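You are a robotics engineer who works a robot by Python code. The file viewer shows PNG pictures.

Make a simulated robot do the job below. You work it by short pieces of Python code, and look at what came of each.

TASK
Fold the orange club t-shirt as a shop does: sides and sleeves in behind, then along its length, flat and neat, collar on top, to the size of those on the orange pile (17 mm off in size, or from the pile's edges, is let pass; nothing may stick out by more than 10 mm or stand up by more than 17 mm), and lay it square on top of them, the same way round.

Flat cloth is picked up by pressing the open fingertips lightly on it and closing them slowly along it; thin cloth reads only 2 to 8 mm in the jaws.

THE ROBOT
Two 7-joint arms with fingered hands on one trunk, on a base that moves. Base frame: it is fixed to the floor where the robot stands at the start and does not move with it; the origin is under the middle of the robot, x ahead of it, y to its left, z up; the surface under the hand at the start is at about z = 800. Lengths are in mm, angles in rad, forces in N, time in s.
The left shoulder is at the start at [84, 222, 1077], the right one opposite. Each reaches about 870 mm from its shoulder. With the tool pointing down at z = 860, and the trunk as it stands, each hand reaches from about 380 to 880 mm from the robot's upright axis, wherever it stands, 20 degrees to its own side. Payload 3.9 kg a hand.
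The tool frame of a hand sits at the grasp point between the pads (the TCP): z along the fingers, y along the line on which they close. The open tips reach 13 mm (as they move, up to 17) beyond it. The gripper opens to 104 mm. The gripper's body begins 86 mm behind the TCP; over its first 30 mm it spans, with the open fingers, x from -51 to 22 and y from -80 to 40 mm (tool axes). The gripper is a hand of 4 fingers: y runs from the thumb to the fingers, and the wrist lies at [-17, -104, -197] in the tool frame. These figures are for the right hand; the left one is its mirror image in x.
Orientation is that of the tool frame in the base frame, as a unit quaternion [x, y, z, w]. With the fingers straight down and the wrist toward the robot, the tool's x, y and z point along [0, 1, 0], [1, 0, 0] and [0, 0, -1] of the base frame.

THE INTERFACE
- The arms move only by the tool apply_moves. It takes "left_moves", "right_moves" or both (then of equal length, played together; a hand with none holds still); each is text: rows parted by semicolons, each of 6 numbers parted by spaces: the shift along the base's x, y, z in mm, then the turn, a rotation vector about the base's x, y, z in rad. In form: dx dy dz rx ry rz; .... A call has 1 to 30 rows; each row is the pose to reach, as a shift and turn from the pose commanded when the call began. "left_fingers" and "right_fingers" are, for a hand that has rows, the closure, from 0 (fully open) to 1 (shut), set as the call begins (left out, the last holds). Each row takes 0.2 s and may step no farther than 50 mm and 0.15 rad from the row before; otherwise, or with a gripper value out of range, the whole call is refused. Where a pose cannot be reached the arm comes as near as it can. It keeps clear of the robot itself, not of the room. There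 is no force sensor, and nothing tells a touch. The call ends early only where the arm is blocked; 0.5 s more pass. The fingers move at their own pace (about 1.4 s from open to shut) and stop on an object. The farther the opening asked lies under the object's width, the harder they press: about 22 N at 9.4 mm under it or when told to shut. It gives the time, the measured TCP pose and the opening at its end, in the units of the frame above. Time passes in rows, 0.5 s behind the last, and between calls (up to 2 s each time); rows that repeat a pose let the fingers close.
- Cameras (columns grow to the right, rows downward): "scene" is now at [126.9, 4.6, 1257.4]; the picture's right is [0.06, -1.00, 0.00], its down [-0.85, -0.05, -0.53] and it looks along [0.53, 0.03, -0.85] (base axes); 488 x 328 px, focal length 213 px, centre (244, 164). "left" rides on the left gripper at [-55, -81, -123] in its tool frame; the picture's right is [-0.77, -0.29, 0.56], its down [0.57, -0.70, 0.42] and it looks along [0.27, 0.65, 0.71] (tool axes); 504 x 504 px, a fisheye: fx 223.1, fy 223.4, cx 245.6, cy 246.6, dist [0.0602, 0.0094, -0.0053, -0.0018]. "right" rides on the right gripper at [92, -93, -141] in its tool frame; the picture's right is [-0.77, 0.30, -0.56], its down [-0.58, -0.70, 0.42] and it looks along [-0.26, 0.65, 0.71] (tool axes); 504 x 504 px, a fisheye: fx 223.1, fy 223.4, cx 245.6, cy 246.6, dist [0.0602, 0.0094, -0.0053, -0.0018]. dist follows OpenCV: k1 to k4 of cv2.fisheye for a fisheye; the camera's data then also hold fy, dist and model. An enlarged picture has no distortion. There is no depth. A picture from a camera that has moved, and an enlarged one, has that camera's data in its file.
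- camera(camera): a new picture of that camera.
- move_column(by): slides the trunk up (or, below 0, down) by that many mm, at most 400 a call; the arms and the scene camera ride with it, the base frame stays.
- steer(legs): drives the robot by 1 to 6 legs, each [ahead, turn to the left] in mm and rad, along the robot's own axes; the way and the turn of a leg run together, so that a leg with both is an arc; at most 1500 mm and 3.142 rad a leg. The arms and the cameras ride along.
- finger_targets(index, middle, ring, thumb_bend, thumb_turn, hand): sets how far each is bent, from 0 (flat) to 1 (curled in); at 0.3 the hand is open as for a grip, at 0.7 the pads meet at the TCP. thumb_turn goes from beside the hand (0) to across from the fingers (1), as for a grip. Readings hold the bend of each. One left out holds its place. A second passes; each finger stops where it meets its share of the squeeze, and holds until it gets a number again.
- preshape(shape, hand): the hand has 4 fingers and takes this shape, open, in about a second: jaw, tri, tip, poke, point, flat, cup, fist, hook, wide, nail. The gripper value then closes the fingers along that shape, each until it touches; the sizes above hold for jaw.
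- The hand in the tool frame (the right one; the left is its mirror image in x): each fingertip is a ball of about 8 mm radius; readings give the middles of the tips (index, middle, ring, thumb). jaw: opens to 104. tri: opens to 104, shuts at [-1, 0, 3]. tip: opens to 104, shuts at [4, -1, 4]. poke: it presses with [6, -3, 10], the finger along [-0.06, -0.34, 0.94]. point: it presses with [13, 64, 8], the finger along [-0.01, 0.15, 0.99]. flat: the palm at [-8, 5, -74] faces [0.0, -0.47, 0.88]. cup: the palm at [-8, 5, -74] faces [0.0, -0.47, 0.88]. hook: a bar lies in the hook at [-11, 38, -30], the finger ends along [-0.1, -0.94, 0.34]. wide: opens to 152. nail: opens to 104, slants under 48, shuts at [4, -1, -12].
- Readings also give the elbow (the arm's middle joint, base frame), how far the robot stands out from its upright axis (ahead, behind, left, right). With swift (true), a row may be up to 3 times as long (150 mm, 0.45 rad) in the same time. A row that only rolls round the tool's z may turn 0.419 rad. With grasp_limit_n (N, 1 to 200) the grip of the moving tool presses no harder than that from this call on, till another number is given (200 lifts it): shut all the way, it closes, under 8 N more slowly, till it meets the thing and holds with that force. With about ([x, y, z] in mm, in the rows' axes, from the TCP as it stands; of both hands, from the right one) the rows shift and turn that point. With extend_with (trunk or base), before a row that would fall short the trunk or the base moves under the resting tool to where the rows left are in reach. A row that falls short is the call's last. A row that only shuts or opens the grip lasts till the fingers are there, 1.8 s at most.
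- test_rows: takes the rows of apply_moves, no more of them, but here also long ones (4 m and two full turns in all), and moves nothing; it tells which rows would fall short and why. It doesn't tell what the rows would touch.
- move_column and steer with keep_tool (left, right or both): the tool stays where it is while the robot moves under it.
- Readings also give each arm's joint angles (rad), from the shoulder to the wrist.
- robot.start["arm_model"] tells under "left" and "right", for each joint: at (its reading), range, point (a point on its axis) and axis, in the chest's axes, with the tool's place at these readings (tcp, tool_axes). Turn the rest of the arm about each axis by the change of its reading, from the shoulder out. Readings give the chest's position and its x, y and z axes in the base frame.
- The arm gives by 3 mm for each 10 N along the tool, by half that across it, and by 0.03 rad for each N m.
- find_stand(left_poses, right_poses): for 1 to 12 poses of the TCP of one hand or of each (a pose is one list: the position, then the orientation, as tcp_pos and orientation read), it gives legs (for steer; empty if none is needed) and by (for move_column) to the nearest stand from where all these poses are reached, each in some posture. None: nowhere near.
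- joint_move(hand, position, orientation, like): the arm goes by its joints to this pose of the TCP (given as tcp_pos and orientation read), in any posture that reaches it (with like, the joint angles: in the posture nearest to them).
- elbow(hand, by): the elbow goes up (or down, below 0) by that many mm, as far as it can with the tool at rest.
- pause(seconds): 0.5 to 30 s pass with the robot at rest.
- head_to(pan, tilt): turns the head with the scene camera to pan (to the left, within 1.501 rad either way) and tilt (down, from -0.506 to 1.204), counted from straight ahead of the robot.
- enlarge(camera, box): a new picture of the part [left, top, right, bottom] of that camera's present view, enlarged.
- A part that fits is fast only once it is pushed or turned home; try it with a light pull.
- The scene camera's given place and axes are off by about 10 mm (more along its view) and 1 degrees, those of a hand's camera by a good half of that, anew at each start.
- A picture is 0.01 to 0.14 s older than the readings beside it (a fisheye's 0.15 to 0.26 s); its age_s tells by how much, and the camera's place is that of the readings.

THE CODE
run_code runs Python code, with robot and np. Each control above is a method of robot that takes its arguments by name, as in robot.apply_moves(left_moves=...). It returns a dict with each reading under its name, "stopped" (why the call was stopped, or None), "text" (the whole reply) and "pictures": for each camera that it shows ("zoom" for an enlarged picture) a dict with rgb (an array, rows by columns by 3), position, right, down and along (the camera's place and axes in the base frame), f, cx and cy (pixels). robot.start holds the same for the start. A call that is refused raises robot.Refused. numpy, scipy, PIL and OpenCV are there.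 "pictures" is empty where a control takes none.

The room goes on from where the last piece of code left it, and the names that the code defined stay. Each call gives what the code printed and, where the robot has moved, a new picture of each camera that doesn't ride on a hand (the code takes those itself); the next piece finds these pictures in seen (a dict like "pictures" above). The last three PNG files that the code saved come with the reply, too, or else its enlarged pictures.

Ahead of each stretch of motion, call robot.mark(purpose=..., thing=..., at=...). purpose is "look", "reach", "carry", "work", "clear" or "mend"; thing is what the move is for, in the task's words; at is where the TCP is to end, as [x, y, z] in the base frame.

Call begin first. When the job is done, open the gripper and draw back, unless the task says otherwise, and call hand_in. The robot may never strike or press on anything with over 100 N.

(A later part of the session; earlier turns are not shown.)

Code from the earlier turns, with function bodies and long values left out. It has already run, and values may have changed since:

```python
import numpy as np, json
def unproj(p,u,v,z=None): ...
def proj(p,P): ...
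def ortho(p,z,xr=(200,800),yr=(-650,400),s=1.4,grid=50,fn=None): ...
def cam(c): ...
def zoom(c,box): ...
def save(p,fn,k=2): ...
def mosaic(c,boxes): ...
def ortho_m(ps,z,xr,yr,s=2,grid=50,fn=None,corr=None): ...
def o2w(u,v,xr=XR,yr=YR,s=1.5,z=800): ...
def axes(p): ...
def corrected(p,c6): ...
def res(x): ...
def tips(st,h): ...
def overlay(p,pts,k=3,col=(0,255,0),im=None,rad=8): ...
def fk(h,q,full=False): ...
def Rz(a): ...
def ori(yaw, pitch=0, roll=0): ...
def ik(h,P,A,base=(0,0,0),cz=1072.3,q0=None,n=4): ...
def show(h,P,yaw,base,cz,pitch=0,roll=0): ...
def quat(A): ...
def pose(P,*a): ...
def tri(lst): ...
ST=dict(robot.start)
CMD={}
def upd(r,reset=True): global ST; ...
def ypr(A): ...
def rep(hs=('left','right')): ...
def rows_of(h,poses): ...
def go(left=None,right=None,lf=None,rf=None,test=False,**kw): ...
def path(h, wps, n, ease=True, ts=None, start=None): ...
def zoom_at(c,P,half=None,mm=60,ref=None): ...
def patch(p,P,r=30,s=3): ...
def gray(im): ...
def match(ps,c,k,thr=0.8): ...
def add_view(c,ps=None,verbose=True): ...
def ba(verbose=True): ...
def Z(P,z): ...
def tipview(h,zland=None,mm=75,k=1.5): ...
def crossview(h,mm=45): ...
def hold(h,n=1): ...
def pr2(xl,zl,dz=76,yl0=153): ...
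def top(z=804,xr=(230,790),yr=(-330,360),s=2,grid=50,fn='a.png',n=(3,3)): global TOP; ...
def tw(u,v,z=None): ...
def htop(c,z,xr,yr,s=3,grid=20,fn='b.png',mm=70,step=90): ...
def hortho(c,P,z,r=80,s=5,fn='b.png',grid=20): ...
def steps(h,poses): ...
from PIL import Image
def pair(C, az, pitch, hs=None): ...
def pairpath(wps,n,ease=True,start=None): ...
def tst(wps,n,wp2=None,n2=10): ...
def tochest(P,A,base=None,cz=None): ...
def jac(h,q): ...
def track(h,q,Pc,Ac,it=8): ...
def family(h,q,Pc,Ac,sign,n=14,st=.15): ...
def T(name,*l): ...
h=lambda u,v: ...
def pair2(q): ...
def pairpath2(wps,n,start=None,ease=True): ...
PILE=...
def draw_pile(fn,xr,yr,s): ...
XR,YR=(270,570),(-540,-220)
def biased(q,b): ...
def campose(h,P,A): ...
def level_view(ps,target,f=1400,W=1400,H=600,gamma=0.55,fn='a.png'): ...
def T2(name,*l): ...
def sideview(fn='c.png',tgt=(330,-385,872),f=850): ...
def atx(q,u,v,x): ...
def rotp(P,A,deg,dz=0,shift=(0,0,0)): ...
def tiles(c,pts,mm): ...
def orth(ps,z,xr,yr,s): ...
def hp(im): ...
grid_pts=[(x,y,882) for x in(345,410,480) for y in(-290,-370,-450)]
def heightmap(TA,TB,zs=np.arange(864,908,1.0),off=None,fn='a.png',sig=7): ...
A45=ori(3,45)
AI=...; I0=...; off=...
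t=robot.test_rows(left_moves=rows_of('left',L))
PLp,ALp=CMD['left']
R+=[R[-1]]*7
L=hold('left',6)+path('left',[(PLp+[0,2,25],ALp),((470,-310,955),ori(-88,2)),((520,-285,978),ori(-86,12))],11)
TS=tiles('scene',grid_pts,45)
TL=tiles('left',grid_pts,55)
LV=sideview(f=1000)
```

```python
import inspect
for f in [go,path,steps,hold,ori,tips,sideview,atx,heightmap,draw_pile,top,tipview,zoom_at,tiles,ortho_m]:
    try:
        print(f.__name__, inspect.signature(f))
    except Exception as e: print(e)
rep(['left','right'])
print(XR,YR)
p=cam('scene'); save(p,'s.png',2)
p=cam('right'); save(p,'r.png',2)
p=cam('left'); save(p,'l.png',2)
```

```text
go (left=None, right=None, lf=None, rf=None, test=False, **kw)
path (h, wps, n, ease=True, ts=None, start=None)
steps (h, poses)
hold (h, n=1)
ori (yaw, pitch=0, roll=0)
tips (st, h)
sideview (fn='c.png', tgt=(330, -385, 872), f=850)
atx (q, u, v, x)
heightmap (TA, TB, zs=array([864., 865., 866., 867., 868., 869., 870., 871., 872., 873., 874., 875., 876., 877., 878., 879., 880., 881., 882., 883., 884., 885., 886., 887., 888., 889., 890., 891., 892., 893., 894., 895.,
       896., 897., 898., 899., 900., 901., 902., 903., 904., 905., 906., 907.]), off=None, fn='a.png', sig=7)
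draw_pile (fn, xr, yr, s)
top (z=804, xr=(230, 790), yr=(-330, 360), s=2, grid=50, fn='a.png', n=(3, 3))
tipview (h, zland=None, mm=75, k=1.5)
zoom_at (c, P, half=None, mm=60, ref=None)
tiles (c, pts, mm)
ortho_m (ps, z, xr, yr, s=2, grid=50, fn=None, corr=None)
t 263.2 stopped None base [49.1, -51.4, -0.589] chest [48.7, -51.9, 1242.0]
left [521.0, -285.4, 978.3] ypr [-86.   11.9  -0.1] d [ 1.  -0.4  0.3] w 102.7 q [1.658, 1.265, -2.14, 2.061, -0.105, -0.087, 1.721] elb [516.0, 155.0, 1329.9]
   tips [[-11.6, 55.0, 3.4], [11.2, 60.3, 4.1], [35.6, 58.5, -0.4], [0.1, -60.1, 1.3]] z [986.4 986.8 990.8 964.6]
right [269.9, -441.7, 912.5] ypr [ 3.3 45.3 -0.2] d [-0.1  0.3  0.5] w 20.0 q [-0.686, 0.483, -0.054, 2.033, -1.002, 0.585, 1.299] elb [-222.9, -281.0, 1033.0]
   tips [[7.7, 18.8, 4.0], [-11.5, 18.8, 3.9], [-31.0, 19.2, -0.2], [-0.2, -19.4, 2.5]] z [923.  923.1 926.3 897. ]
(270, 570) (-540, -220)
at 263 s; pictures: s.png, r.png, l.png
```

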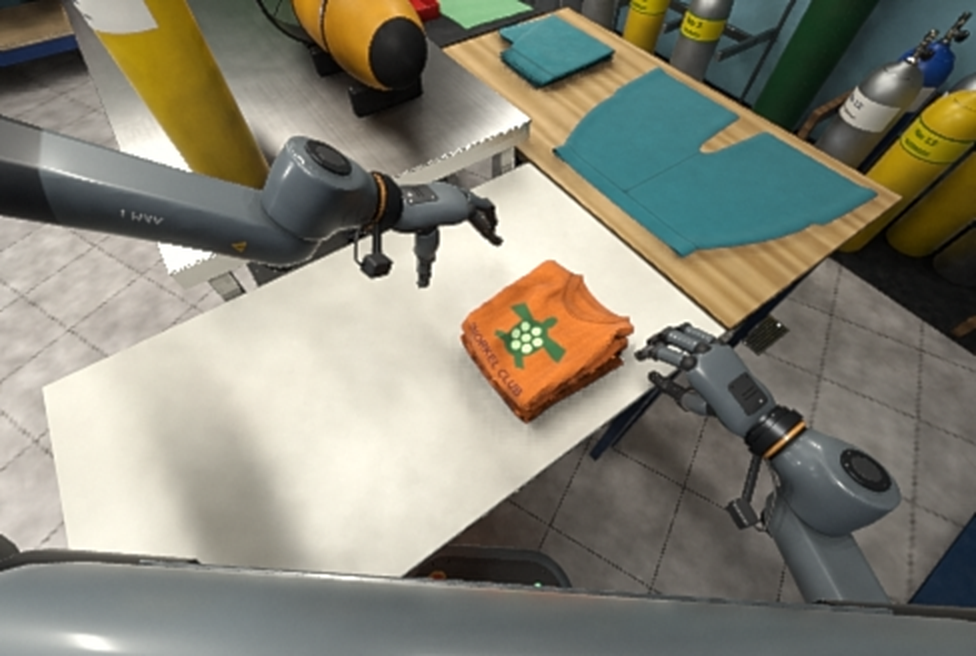

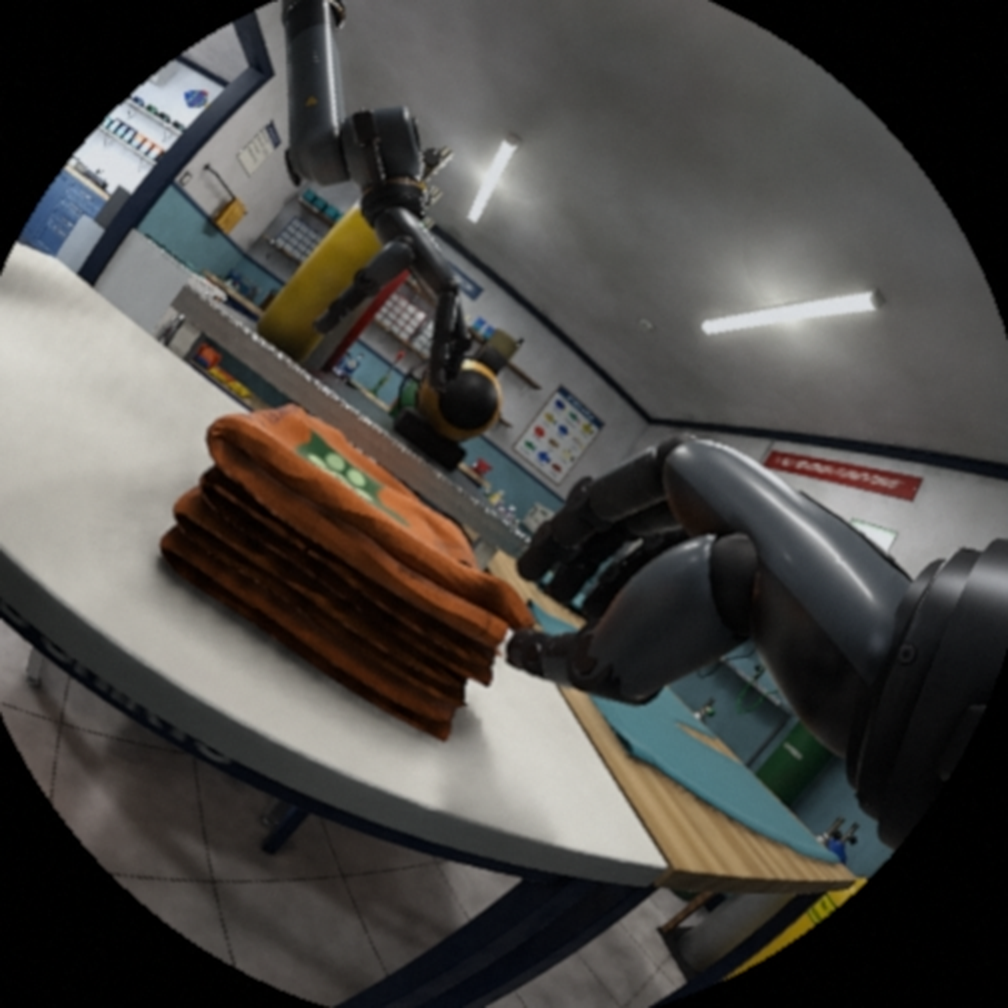

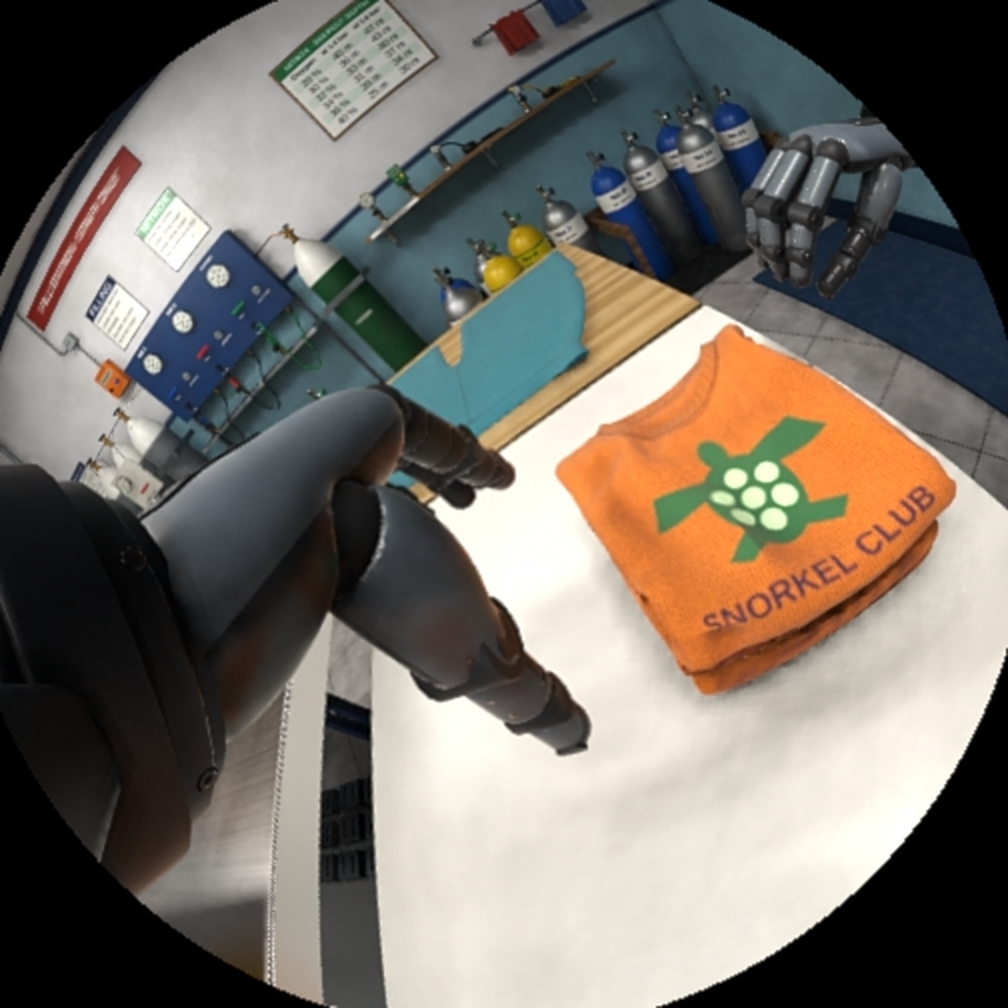

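```python
LV=sideview('c.png')
top(z=882,xr=XR,yr=YR,s=3,grid=20,fn='a.png'); draw_pile('a.png',XR,YR,3)
```

```text
at 263 s; pictures: c.png, a.png
```

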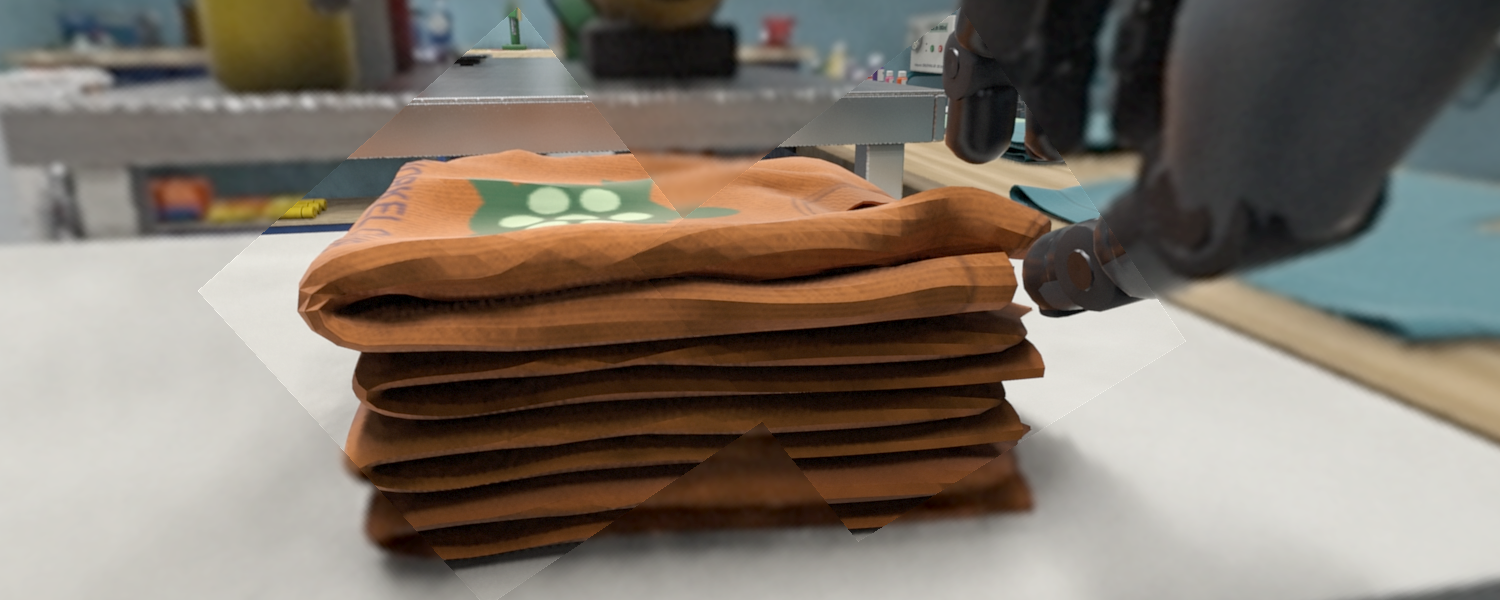

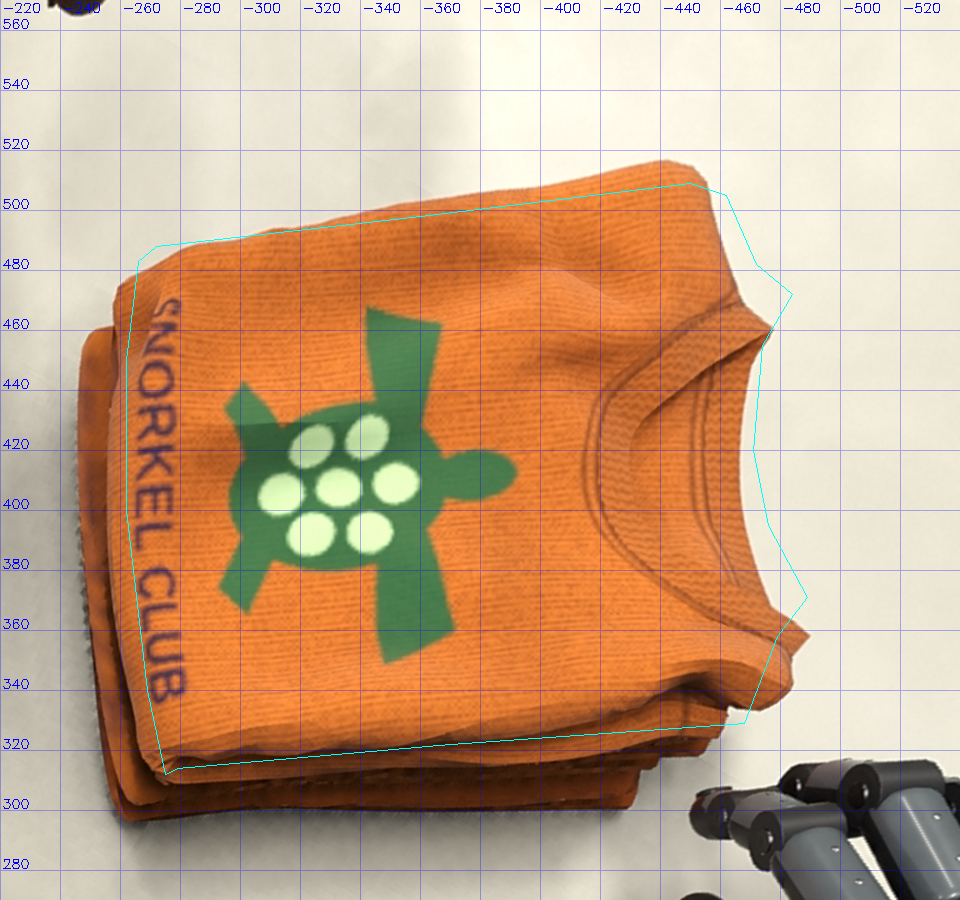

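```python
for nm,u,v,x in [('hump',960,187,343),('hump2',930,190,342),('sh tip',1050,222,345),('hem top',985,252,326),('hem bot',985,312,326),('pile top',985,318,328),('fold near',300,295,314),('fold near top',340,250,322),('bot',450,350,316),('far ridge',520,150,480),('far2',700,155,490),('far sh',800,157,505),('pile fold',350,385,314),('pile fold2',345,455,314),('pile fold3',363,530,314),('pile sh',1043,360,332),('table',450,560,316)]:
    print(nm,np.round(atx(LV,u,v,x),1))
A=ori(4,20,3)
T=np.array([[12,59,3],[-11,60,4],[-35,60,0],[0,-60,1]])
print(np.array([282,-440,865])+T@A.T)
print(CMD['right'][0])
print('TS' in globals(), 'TL' in globals(), len(TS),len(TL))
```

```text
hump [ 343.  -450.9  901.2]
hump2 [ 342.  -441.1  900.7]
sh tip [ 345.  -481.9  889.1]
hem top [ 326.  -453.2  885.1]
hem bot [ 326.  -454.8  866.7]
pile top [ 328.  -455.8  864.1]
fold near [ 314.  -269.2  882.9]
fold near top [ 322.  -277.6  892.3]
bot [ 316.  -303.4  865.8]
far ridge [ 480.  -303.7  897.5]
far2 [ 490.  -382.8  892.6]
far sh [ 505.  -432.4  888.8]
pile fold [ 314.  -277.9  858.1]
pile fold2 [ 314.  -273.9  838.1]
pile fold3 [ 314.  -275.6  815.1]
pile sh [ 332.  -477.8  848. ]
table [ 316.  -297.   802.3]
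[[ 337.26781029 -423.96508992  882.95413058]
 [ 340.55517863 -446.70731696  881.22661255]
 [ 341.30731741 -470.89021139  883.79991868]
 [ 226.09285404 -443.85694473  843.5403866 ]]
[ 270. -442.  912.]
True True 10 10
at 263 s; pictures: none, as the robot has not moved
```

```python
A=ori(4,20,3)
Pp=np.array([283,-434,865.])
robot.mark(purpose='work',thing='orange club t-shirt (pat the near shoulder flat)',at=Pp.tolist())
p1=path('right',[((277,-437,906),ori(4,27,2)),((281,-434,890),A),(Pp,A)],11)
p1+= [p1[-1]]*2
print(steps('right',p1))
r=go(right=p1,rf=0.0); rep(['right']); print(tips(ST,'right').round(1))
LV=sideview('b.png')
p2=path('right',[(Pp+[-2,0,22],A),((266,-442,915),ori(4,36,1))],6)
print(steps('right',p2))
robot.mark(purpose='clear',thing='orange club t-shirt',at=[266,-442,915])
r=go(right=p2); rep(['right'])
LV=sideview('c.png')
top(z=882,xr=XR,yr=YR,s=3,grid=20,fn='a.png'); draw_pile('a.png',XR,YR,3)
```

```text
(np.float64(13.2), 0.06)
t 265.9 stopped None base [49.1, -51.4, -0.589] chest [48.9, -51.6, 1242.1]
right [283.1, -433.1, 865.7] ypr [ 3.9 20.6  2.9] d [0.1 0.9 0.7] w 94.5 q [-0.349, 1.23, -0.401, 2.047, -1.393, 0.173, 2.264] elb [-199.9, -476.1, 1136.9]
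   tips [[11.5, 58.4, 2.9], [-10.8, 60.5, 4.2], [-34.7, 59.9, 0.7], [0.0, -59.7, 1.0]] z [884.1 882.6 884.5 843.7]
[[ 337.6 -417.7  884.1]
 [ 342.  -439.7  882.6]
 [ 342.3 -463.7  884.5]
 [ 227.7 -436.8  843.7]]
(np.float64(18.1), 0.075)
t 269.1 stopped None base [49.1, -51.4, -0.589] chest [48.9, -51.8, 1242.1]
right [265.7, -441.6, 914.8] ypr [ 4.2 36.4  0.9] d [-0.3  0.4 -0.2] w 95.4 q [-0.674, 0.721, -0.061, 2.098, -1.101, 0.461, 1.571] elb [-241.8, -337.9, 1065.0]
   tips [[12.0, 55.5, 3.5], [-11.0, 59.2, 3.1], [-34.7, 59.9, 0.7], [0.0, -59.7, 1.0]] z [945.1 947.3 949.3 878.6]
at 273 s; pictures: scene, b.png, c.png, a.png
```

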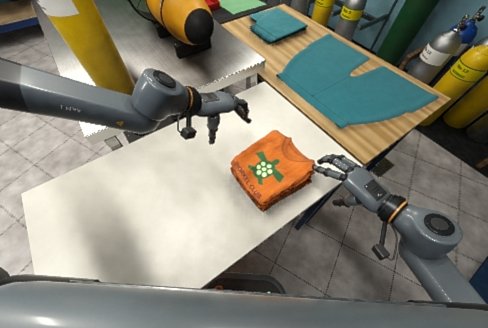

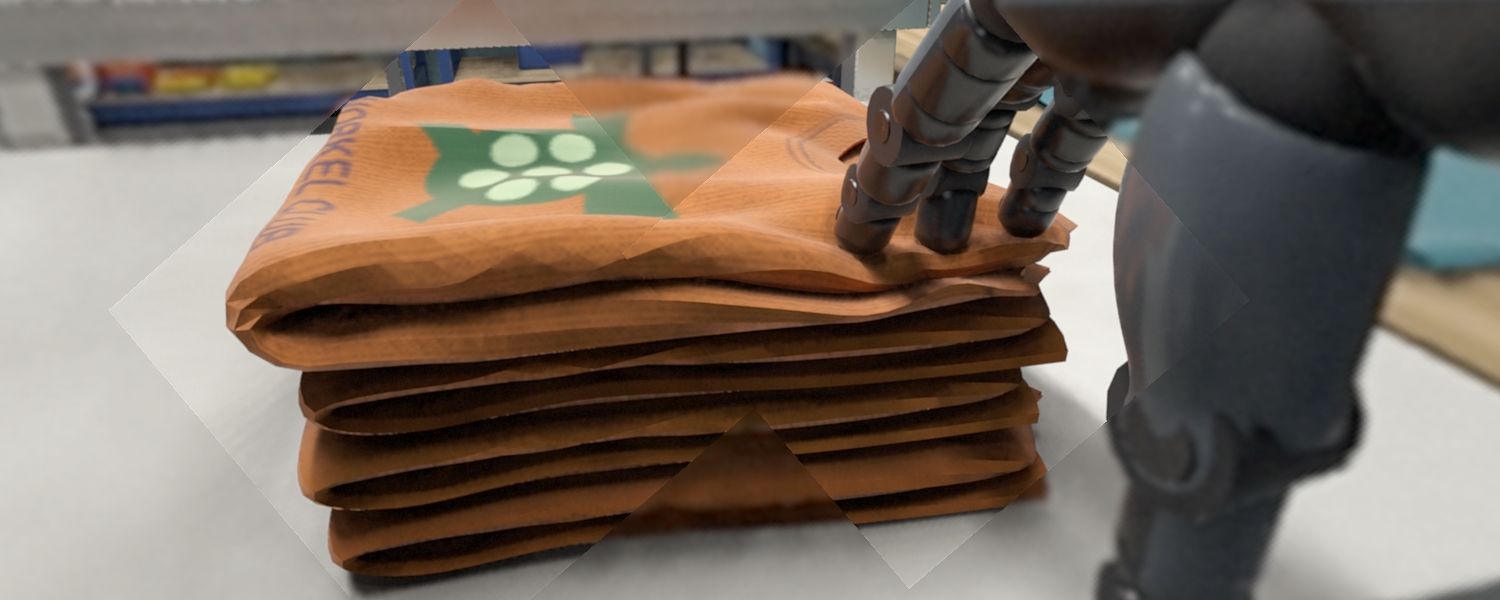

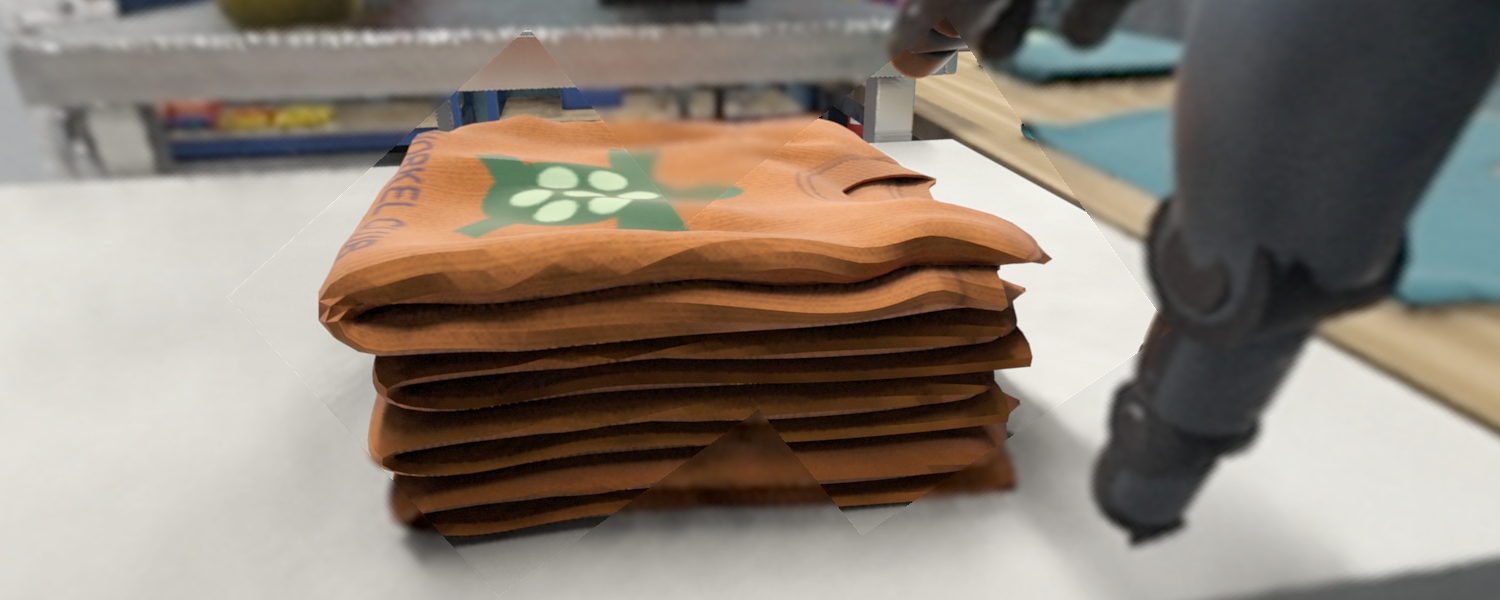

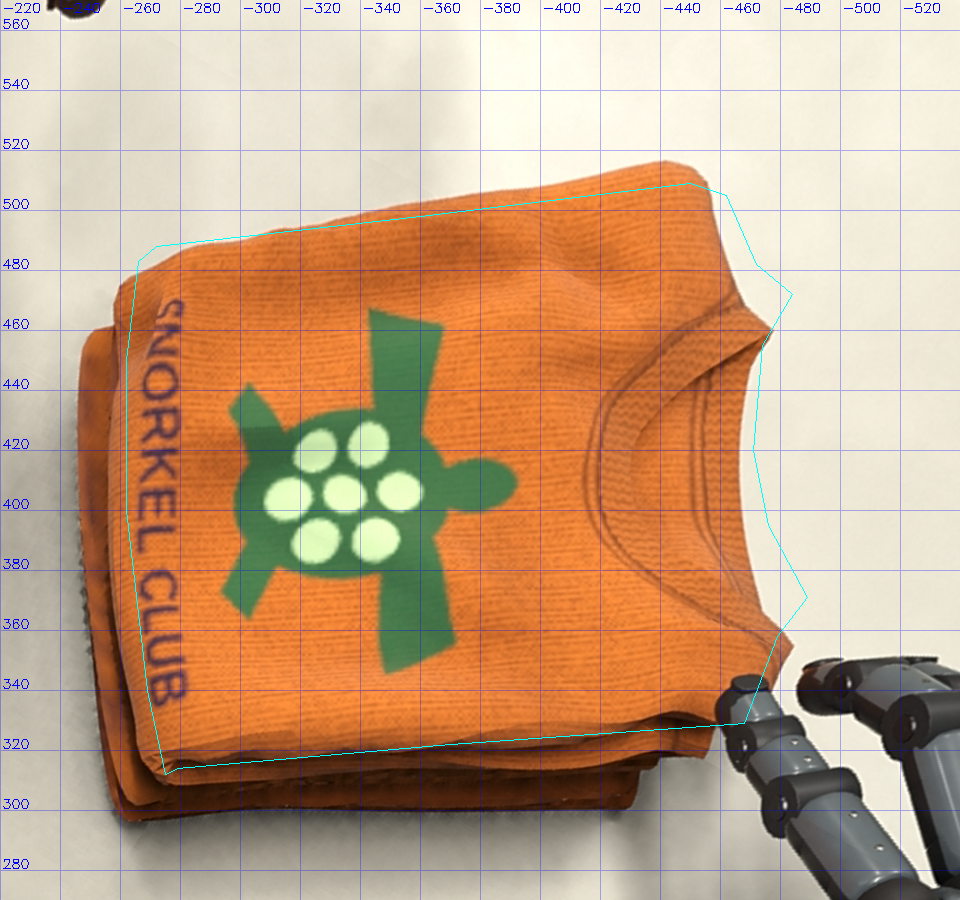

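```python
gp=[(x,y,882) for x in (345,415,485) for y in (-295,-370,-450)]
TS=tiles('scene',gp,60); TL=tiles('left',gp,60)
Zm,ok=heightmap(TS[1:],TL[1:],fn='a.png')
ortho_m(TL,880,XR,YR,3,20,'b.png'); draw_pile('b.png',XR,YR,3)
for nm,u,v,x in [('hump',940,205,345),('hump edge',940,238,332),('sh tip',1050,258,350),('hem top',985,267,324),('hem bot',985,308,323),('fold near',320,305,314),('fold near top',360,250,322),('bot',450,352,316),('far ridge',525,115,480),('far2',700,120,490),('far sh',810,118,505),('near mid',650,232,332)]:
    print(nm,np.round(atx(LV,u,v,x),1))
print(np.array(PILE))
print(TS[0]['position'],TL[0]['position'],LV['position'])
```

```text
offset px 0 0.5
z pct [866. 879. 884. 890. 898. 907.]
hump [ 345.  -446.5  894.9]
hump edge [ 332.  -442.8  888.7]
sh tip [ 350.  -487.8  873.5]
hem top [ 324.  -454.6  881.9]
hem bot [ 323.  -455.7  868.9]
fold near [ 314.  -269.2  883.2]
fold near top [ 322.  -279.1  895.3]
bot [ 316.  -299.8  866.5]
far ridge [ 480.  -302.9  899.3]
far2 [ 490.  -380.   893.3]
far sh [ 505.  -434.1  889.9]
near mid [ 332.  -356.2  893.9]
[[ 314. -279.]
 [ 312. -275.]
 [ 340. -269.]
 [ 400. -262.]
 [ 450. -262.]
 [ 483. -266.]
 [ 488. -272.]
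 [ 498. -360.]
 [ 509. -450.]
 [ 505. -462.]
 [ 482. -472.]
 [ 472. -484.]
 [ 455. -474.]
 [ 420. -471.]
 [ 395. -476.]
 [ 371. -489.]
 [ 358. -479.]
 [ 329. -468.]
 [ 322. -370.]
 [ 314. -279.]]
[ 161.60519238 -119.01418249 1423.5918737 ] [ 446.28959658 -175.7061203  1102.36854104] [  97.94630181 -358.67868309  973.96309512]
at 280 s; pictures: a.png, b.png
```

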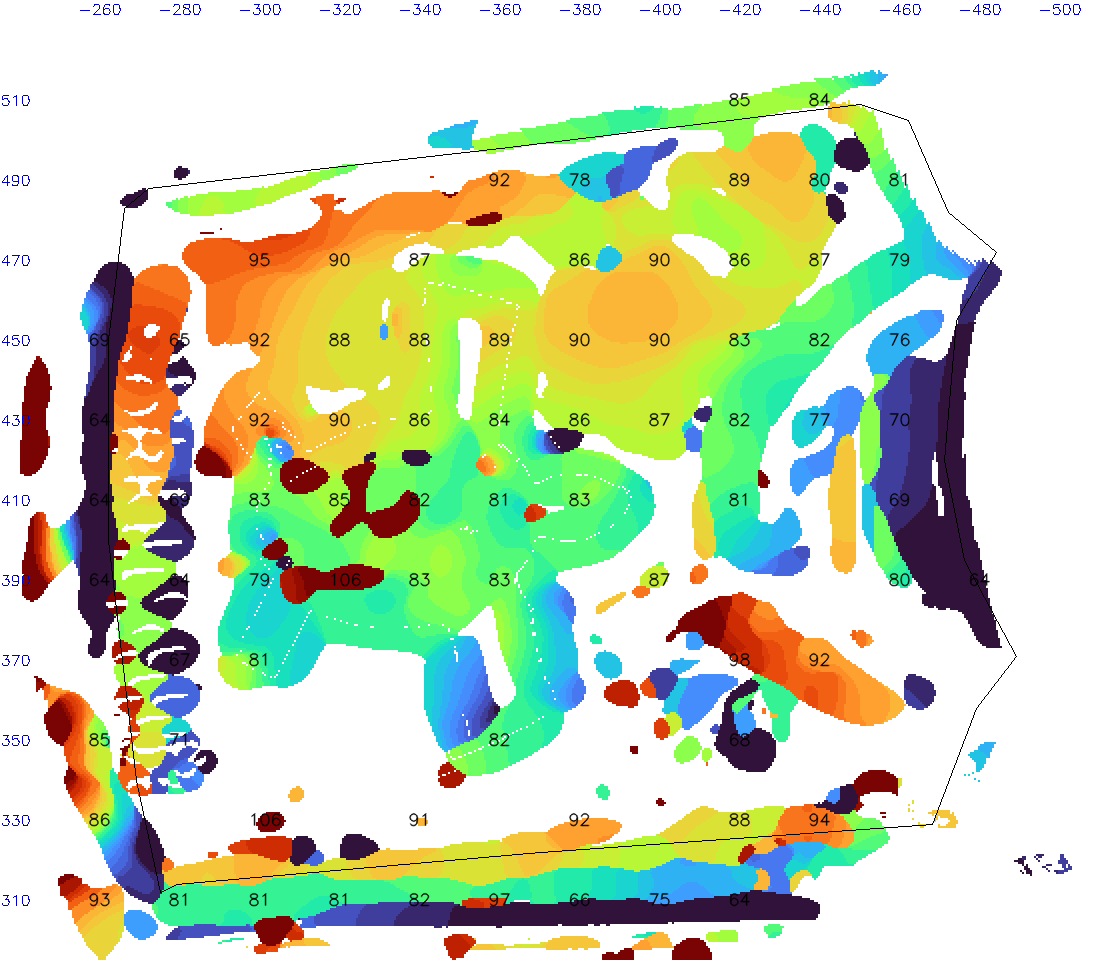

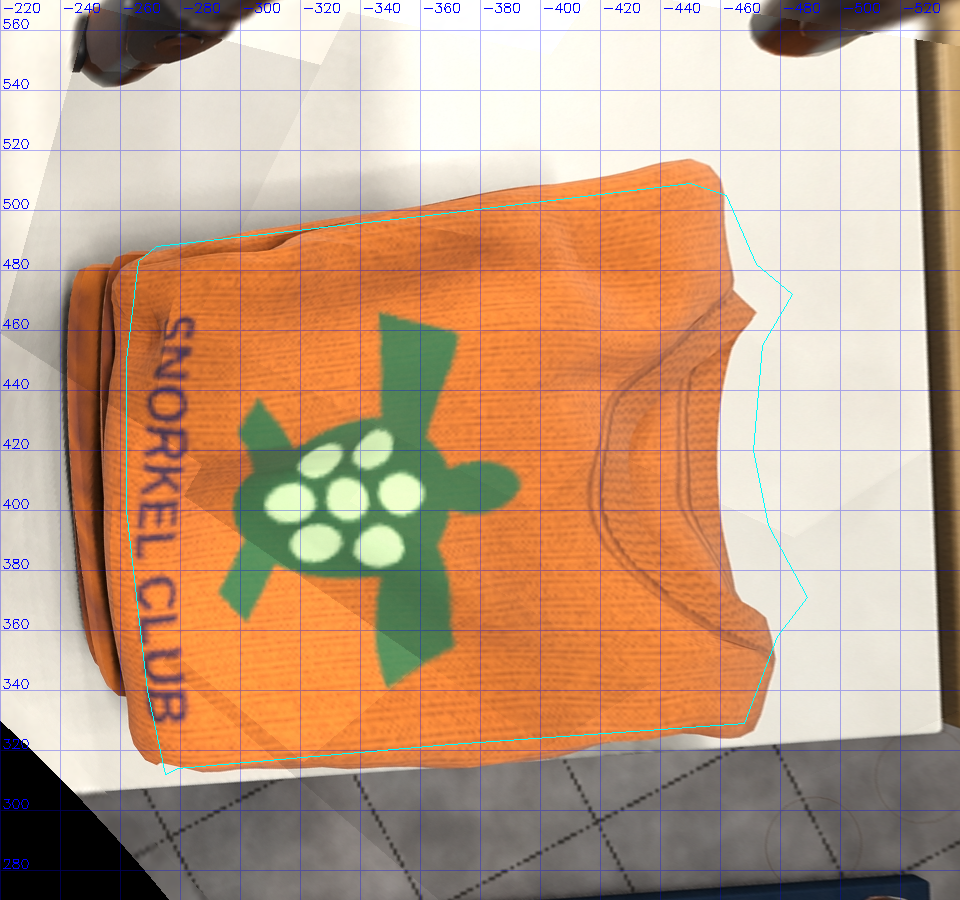

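```python
save(zoom_at('left',(490,-430,882),mm=65),'a.png',2)
save(zoom_at('scene',(330,-420,875),mm=65),'b.png',2)
save(zoom_at('left',(470,-300,885),mm=60),'c.png',2)
```

```text
at 284 s; pictures: a.png, b.png, c.png
```

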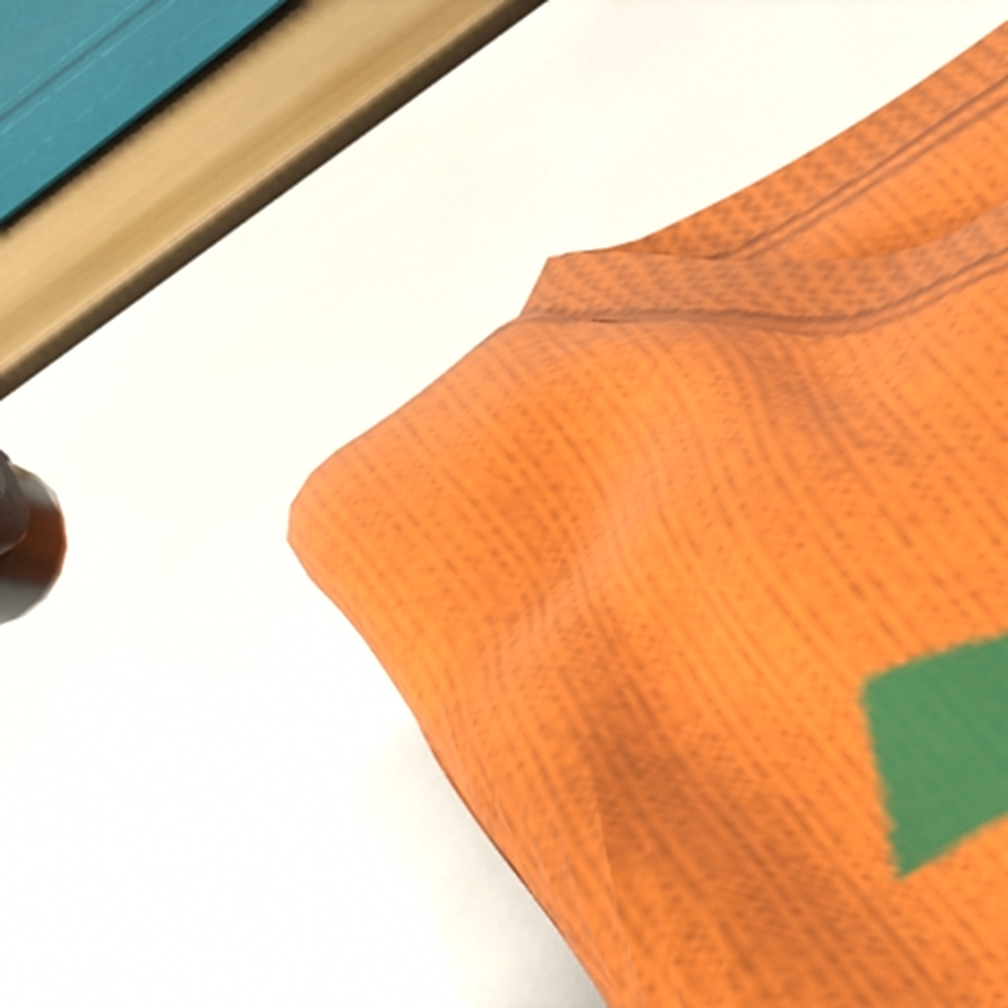

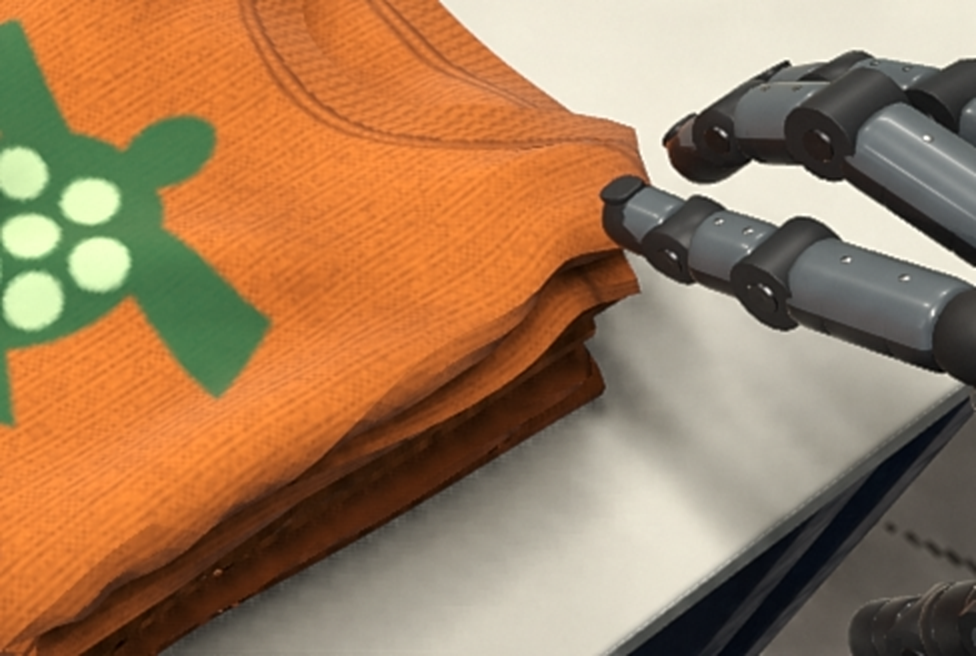

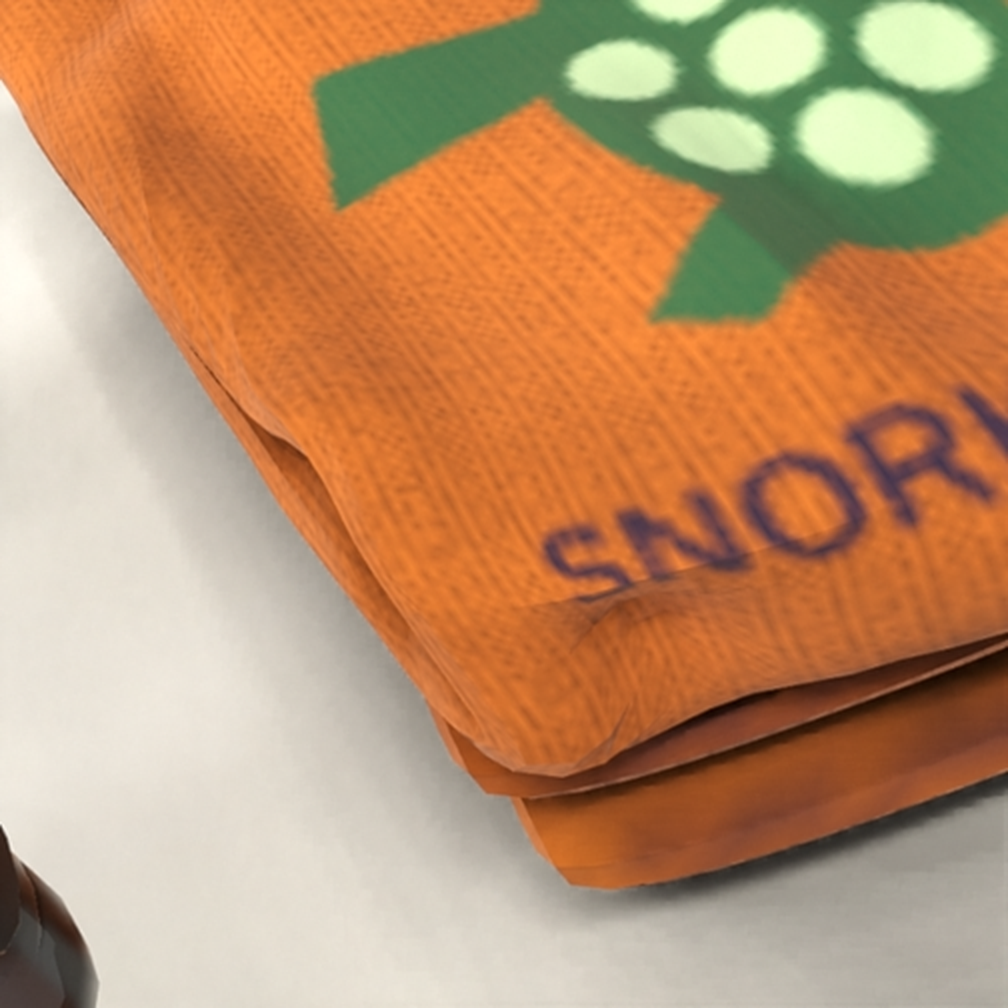

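```python
TL8=np.array([[-7.7,18.8,4.0],[11.5,18.8,3.9],[31,19.2,-0.2],[0.2,-19.4,2.5]])
A1=ori(-82,0); P1=np.array([473,-304,887.])
print((P1+TL8@A1.T).round(1))
A2=ori(-72,0); P2=np.array([530,-427,884.]); P3=np.array([514,-429,884.])
print((P2+TL8@A2.T).round(1)); print((P3+TL8@A2.T).round(1))
pa=path('left',[(P1+[4,2,30],A1),(P1,A1)],10)
print(steps('left',pa))
pb=path('left',[(P1+[2,-3,24],A1),(P2+[3,12,32],A2),(P2+[3,0,8],A2),(P2,A2),(P3,A2)],18,start=pa[-1])
r=go(left=pa+pb,test=True)
```

```text
[[ 468.  -323.7  883. ]
 [ 487.  -321.   883.1]
 [ 506.4 -318.7  887.2]
 [ 470.5 -284.8  884.5]]
[[ 528.5 -447.3  880. ]
 [ 546.7 -441.3  880.1]
 [ 565.4 -435.7  884.2]
 [ 524.2 -408.5  881.5]]
[[ 512.5 -449.3  880. ]
 [ 530.7 -443.3  880.1]
 [ 549.4 -437.7  884.2]
 [ 508.2 -410.5  881.5]]
(np.float64(15.2), 0.041)
every row is in reach
left fingertips at the last pose, as now bent (base frame): [[520.0, -485.0, 880.0], [544.0, -483.0, 880.0], [566.0, -474.0, 884.0], [496.0, -372.0, 883.0]]
at 287 s; pictures: scene
```

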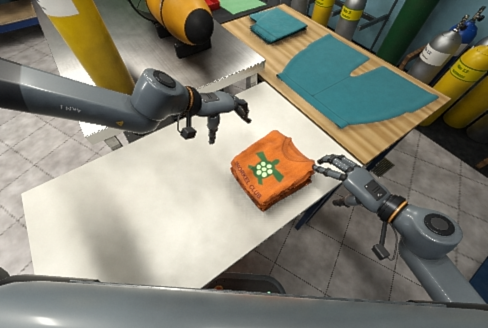

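```python
A1=ori(-88,0); P1=np.array([472,-305,886.])
robot.mark(purpose='work',thing='orange club t-shirt (pat the far fold corner flat)',at=P1.tolist())
pa=path('left',[(P1+[4,2,30],A1),(P1,A1)],10); pa+=[pa[-1]]
r=go(left=pa,lf=0.8); rep(['left']); print(tips(ST,'left').round(1))
LV=sideview('b.png')
Pw=np.array([536,-425,918.])
robot.mark(purpose='reach',thing='orange club t-shirt (far shoulder edge)',at=Pw.tolist())
pb=path('left',[(P1+[1,-3,26],A1),((505,-365,922),ori(-80,0)),(Pw,A2)],9)
print(steps('left',pb))
r=go(left=pb); rep(['left']); print(tips(ST,'left').round(1))
LV=sideview('c.png')
TL=tiles('left',[(490,-430,882),(470,-330,885),(400,-400,885),(340,-420,880)],55)
ortho_m(TL,882,XR,YR,3,20,'a.png'); draw_pile('a.png',XR,YR,3)
```

```text
t 289.5 stopped None base [49.1, -51.4, -0.589] chest [48.6, -51.7, 1240.5]
left [472.4, -305.3, 886.5] ypr [-87.9   0.2  -0. ] d [ 0.4 -0.3  0.5] w 15.1 q [1.716, 0.894, -2.302, 1.95, 0.023, -0.199, 1.782] elb [527.0, 50.0, 1320.9]
   tips [[-8.3, 13.0, 3.0], [11.6, 15.4, 4.0], [30.1, 9.7, 0.8], [-0.2, -14.6, 1.5]] z [883.6 882.6 885.7 884.9]
[[ 464.6 -318.6  883.6]
 [ 484.5 -320.3  882.6]
 [ 502.8 -313.9  885.7]
 [ 471.7 -290.7  884.9]]
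(np.float64(27.9), 0.05)
t 293.2 stopped None base [49.1, -51.4, -0.589] chest [48.8, -51.9, 1240.4]
left [536.3, -425.5, 917.8] ypr [-71.6   0.2  -0.4] d [ 0.3 -0.5 -0.2] w 20.9 q [1.895, 0.513, -2.381, 1.585, 0.51, -0.143, 1.908] elb [485.0, -60.2, 1345.9]
   tips [[-8.0, 17.6, 4.0], [11.1, 18.1, 3.5], [30.9, 18.1, 0.6], [0.0, -18.5, 3.0]] z [913.9 914.3 917.1 914.7]
[[ 534.2 -444.7  913.9]
 [ 552.5 -439.2  914.3]
 [ 571.3 -432.9  917.1]
 [ 530.4 -408.   914.7]]
at 297 s; pictures: scene, b.png, c.png, a.png
```

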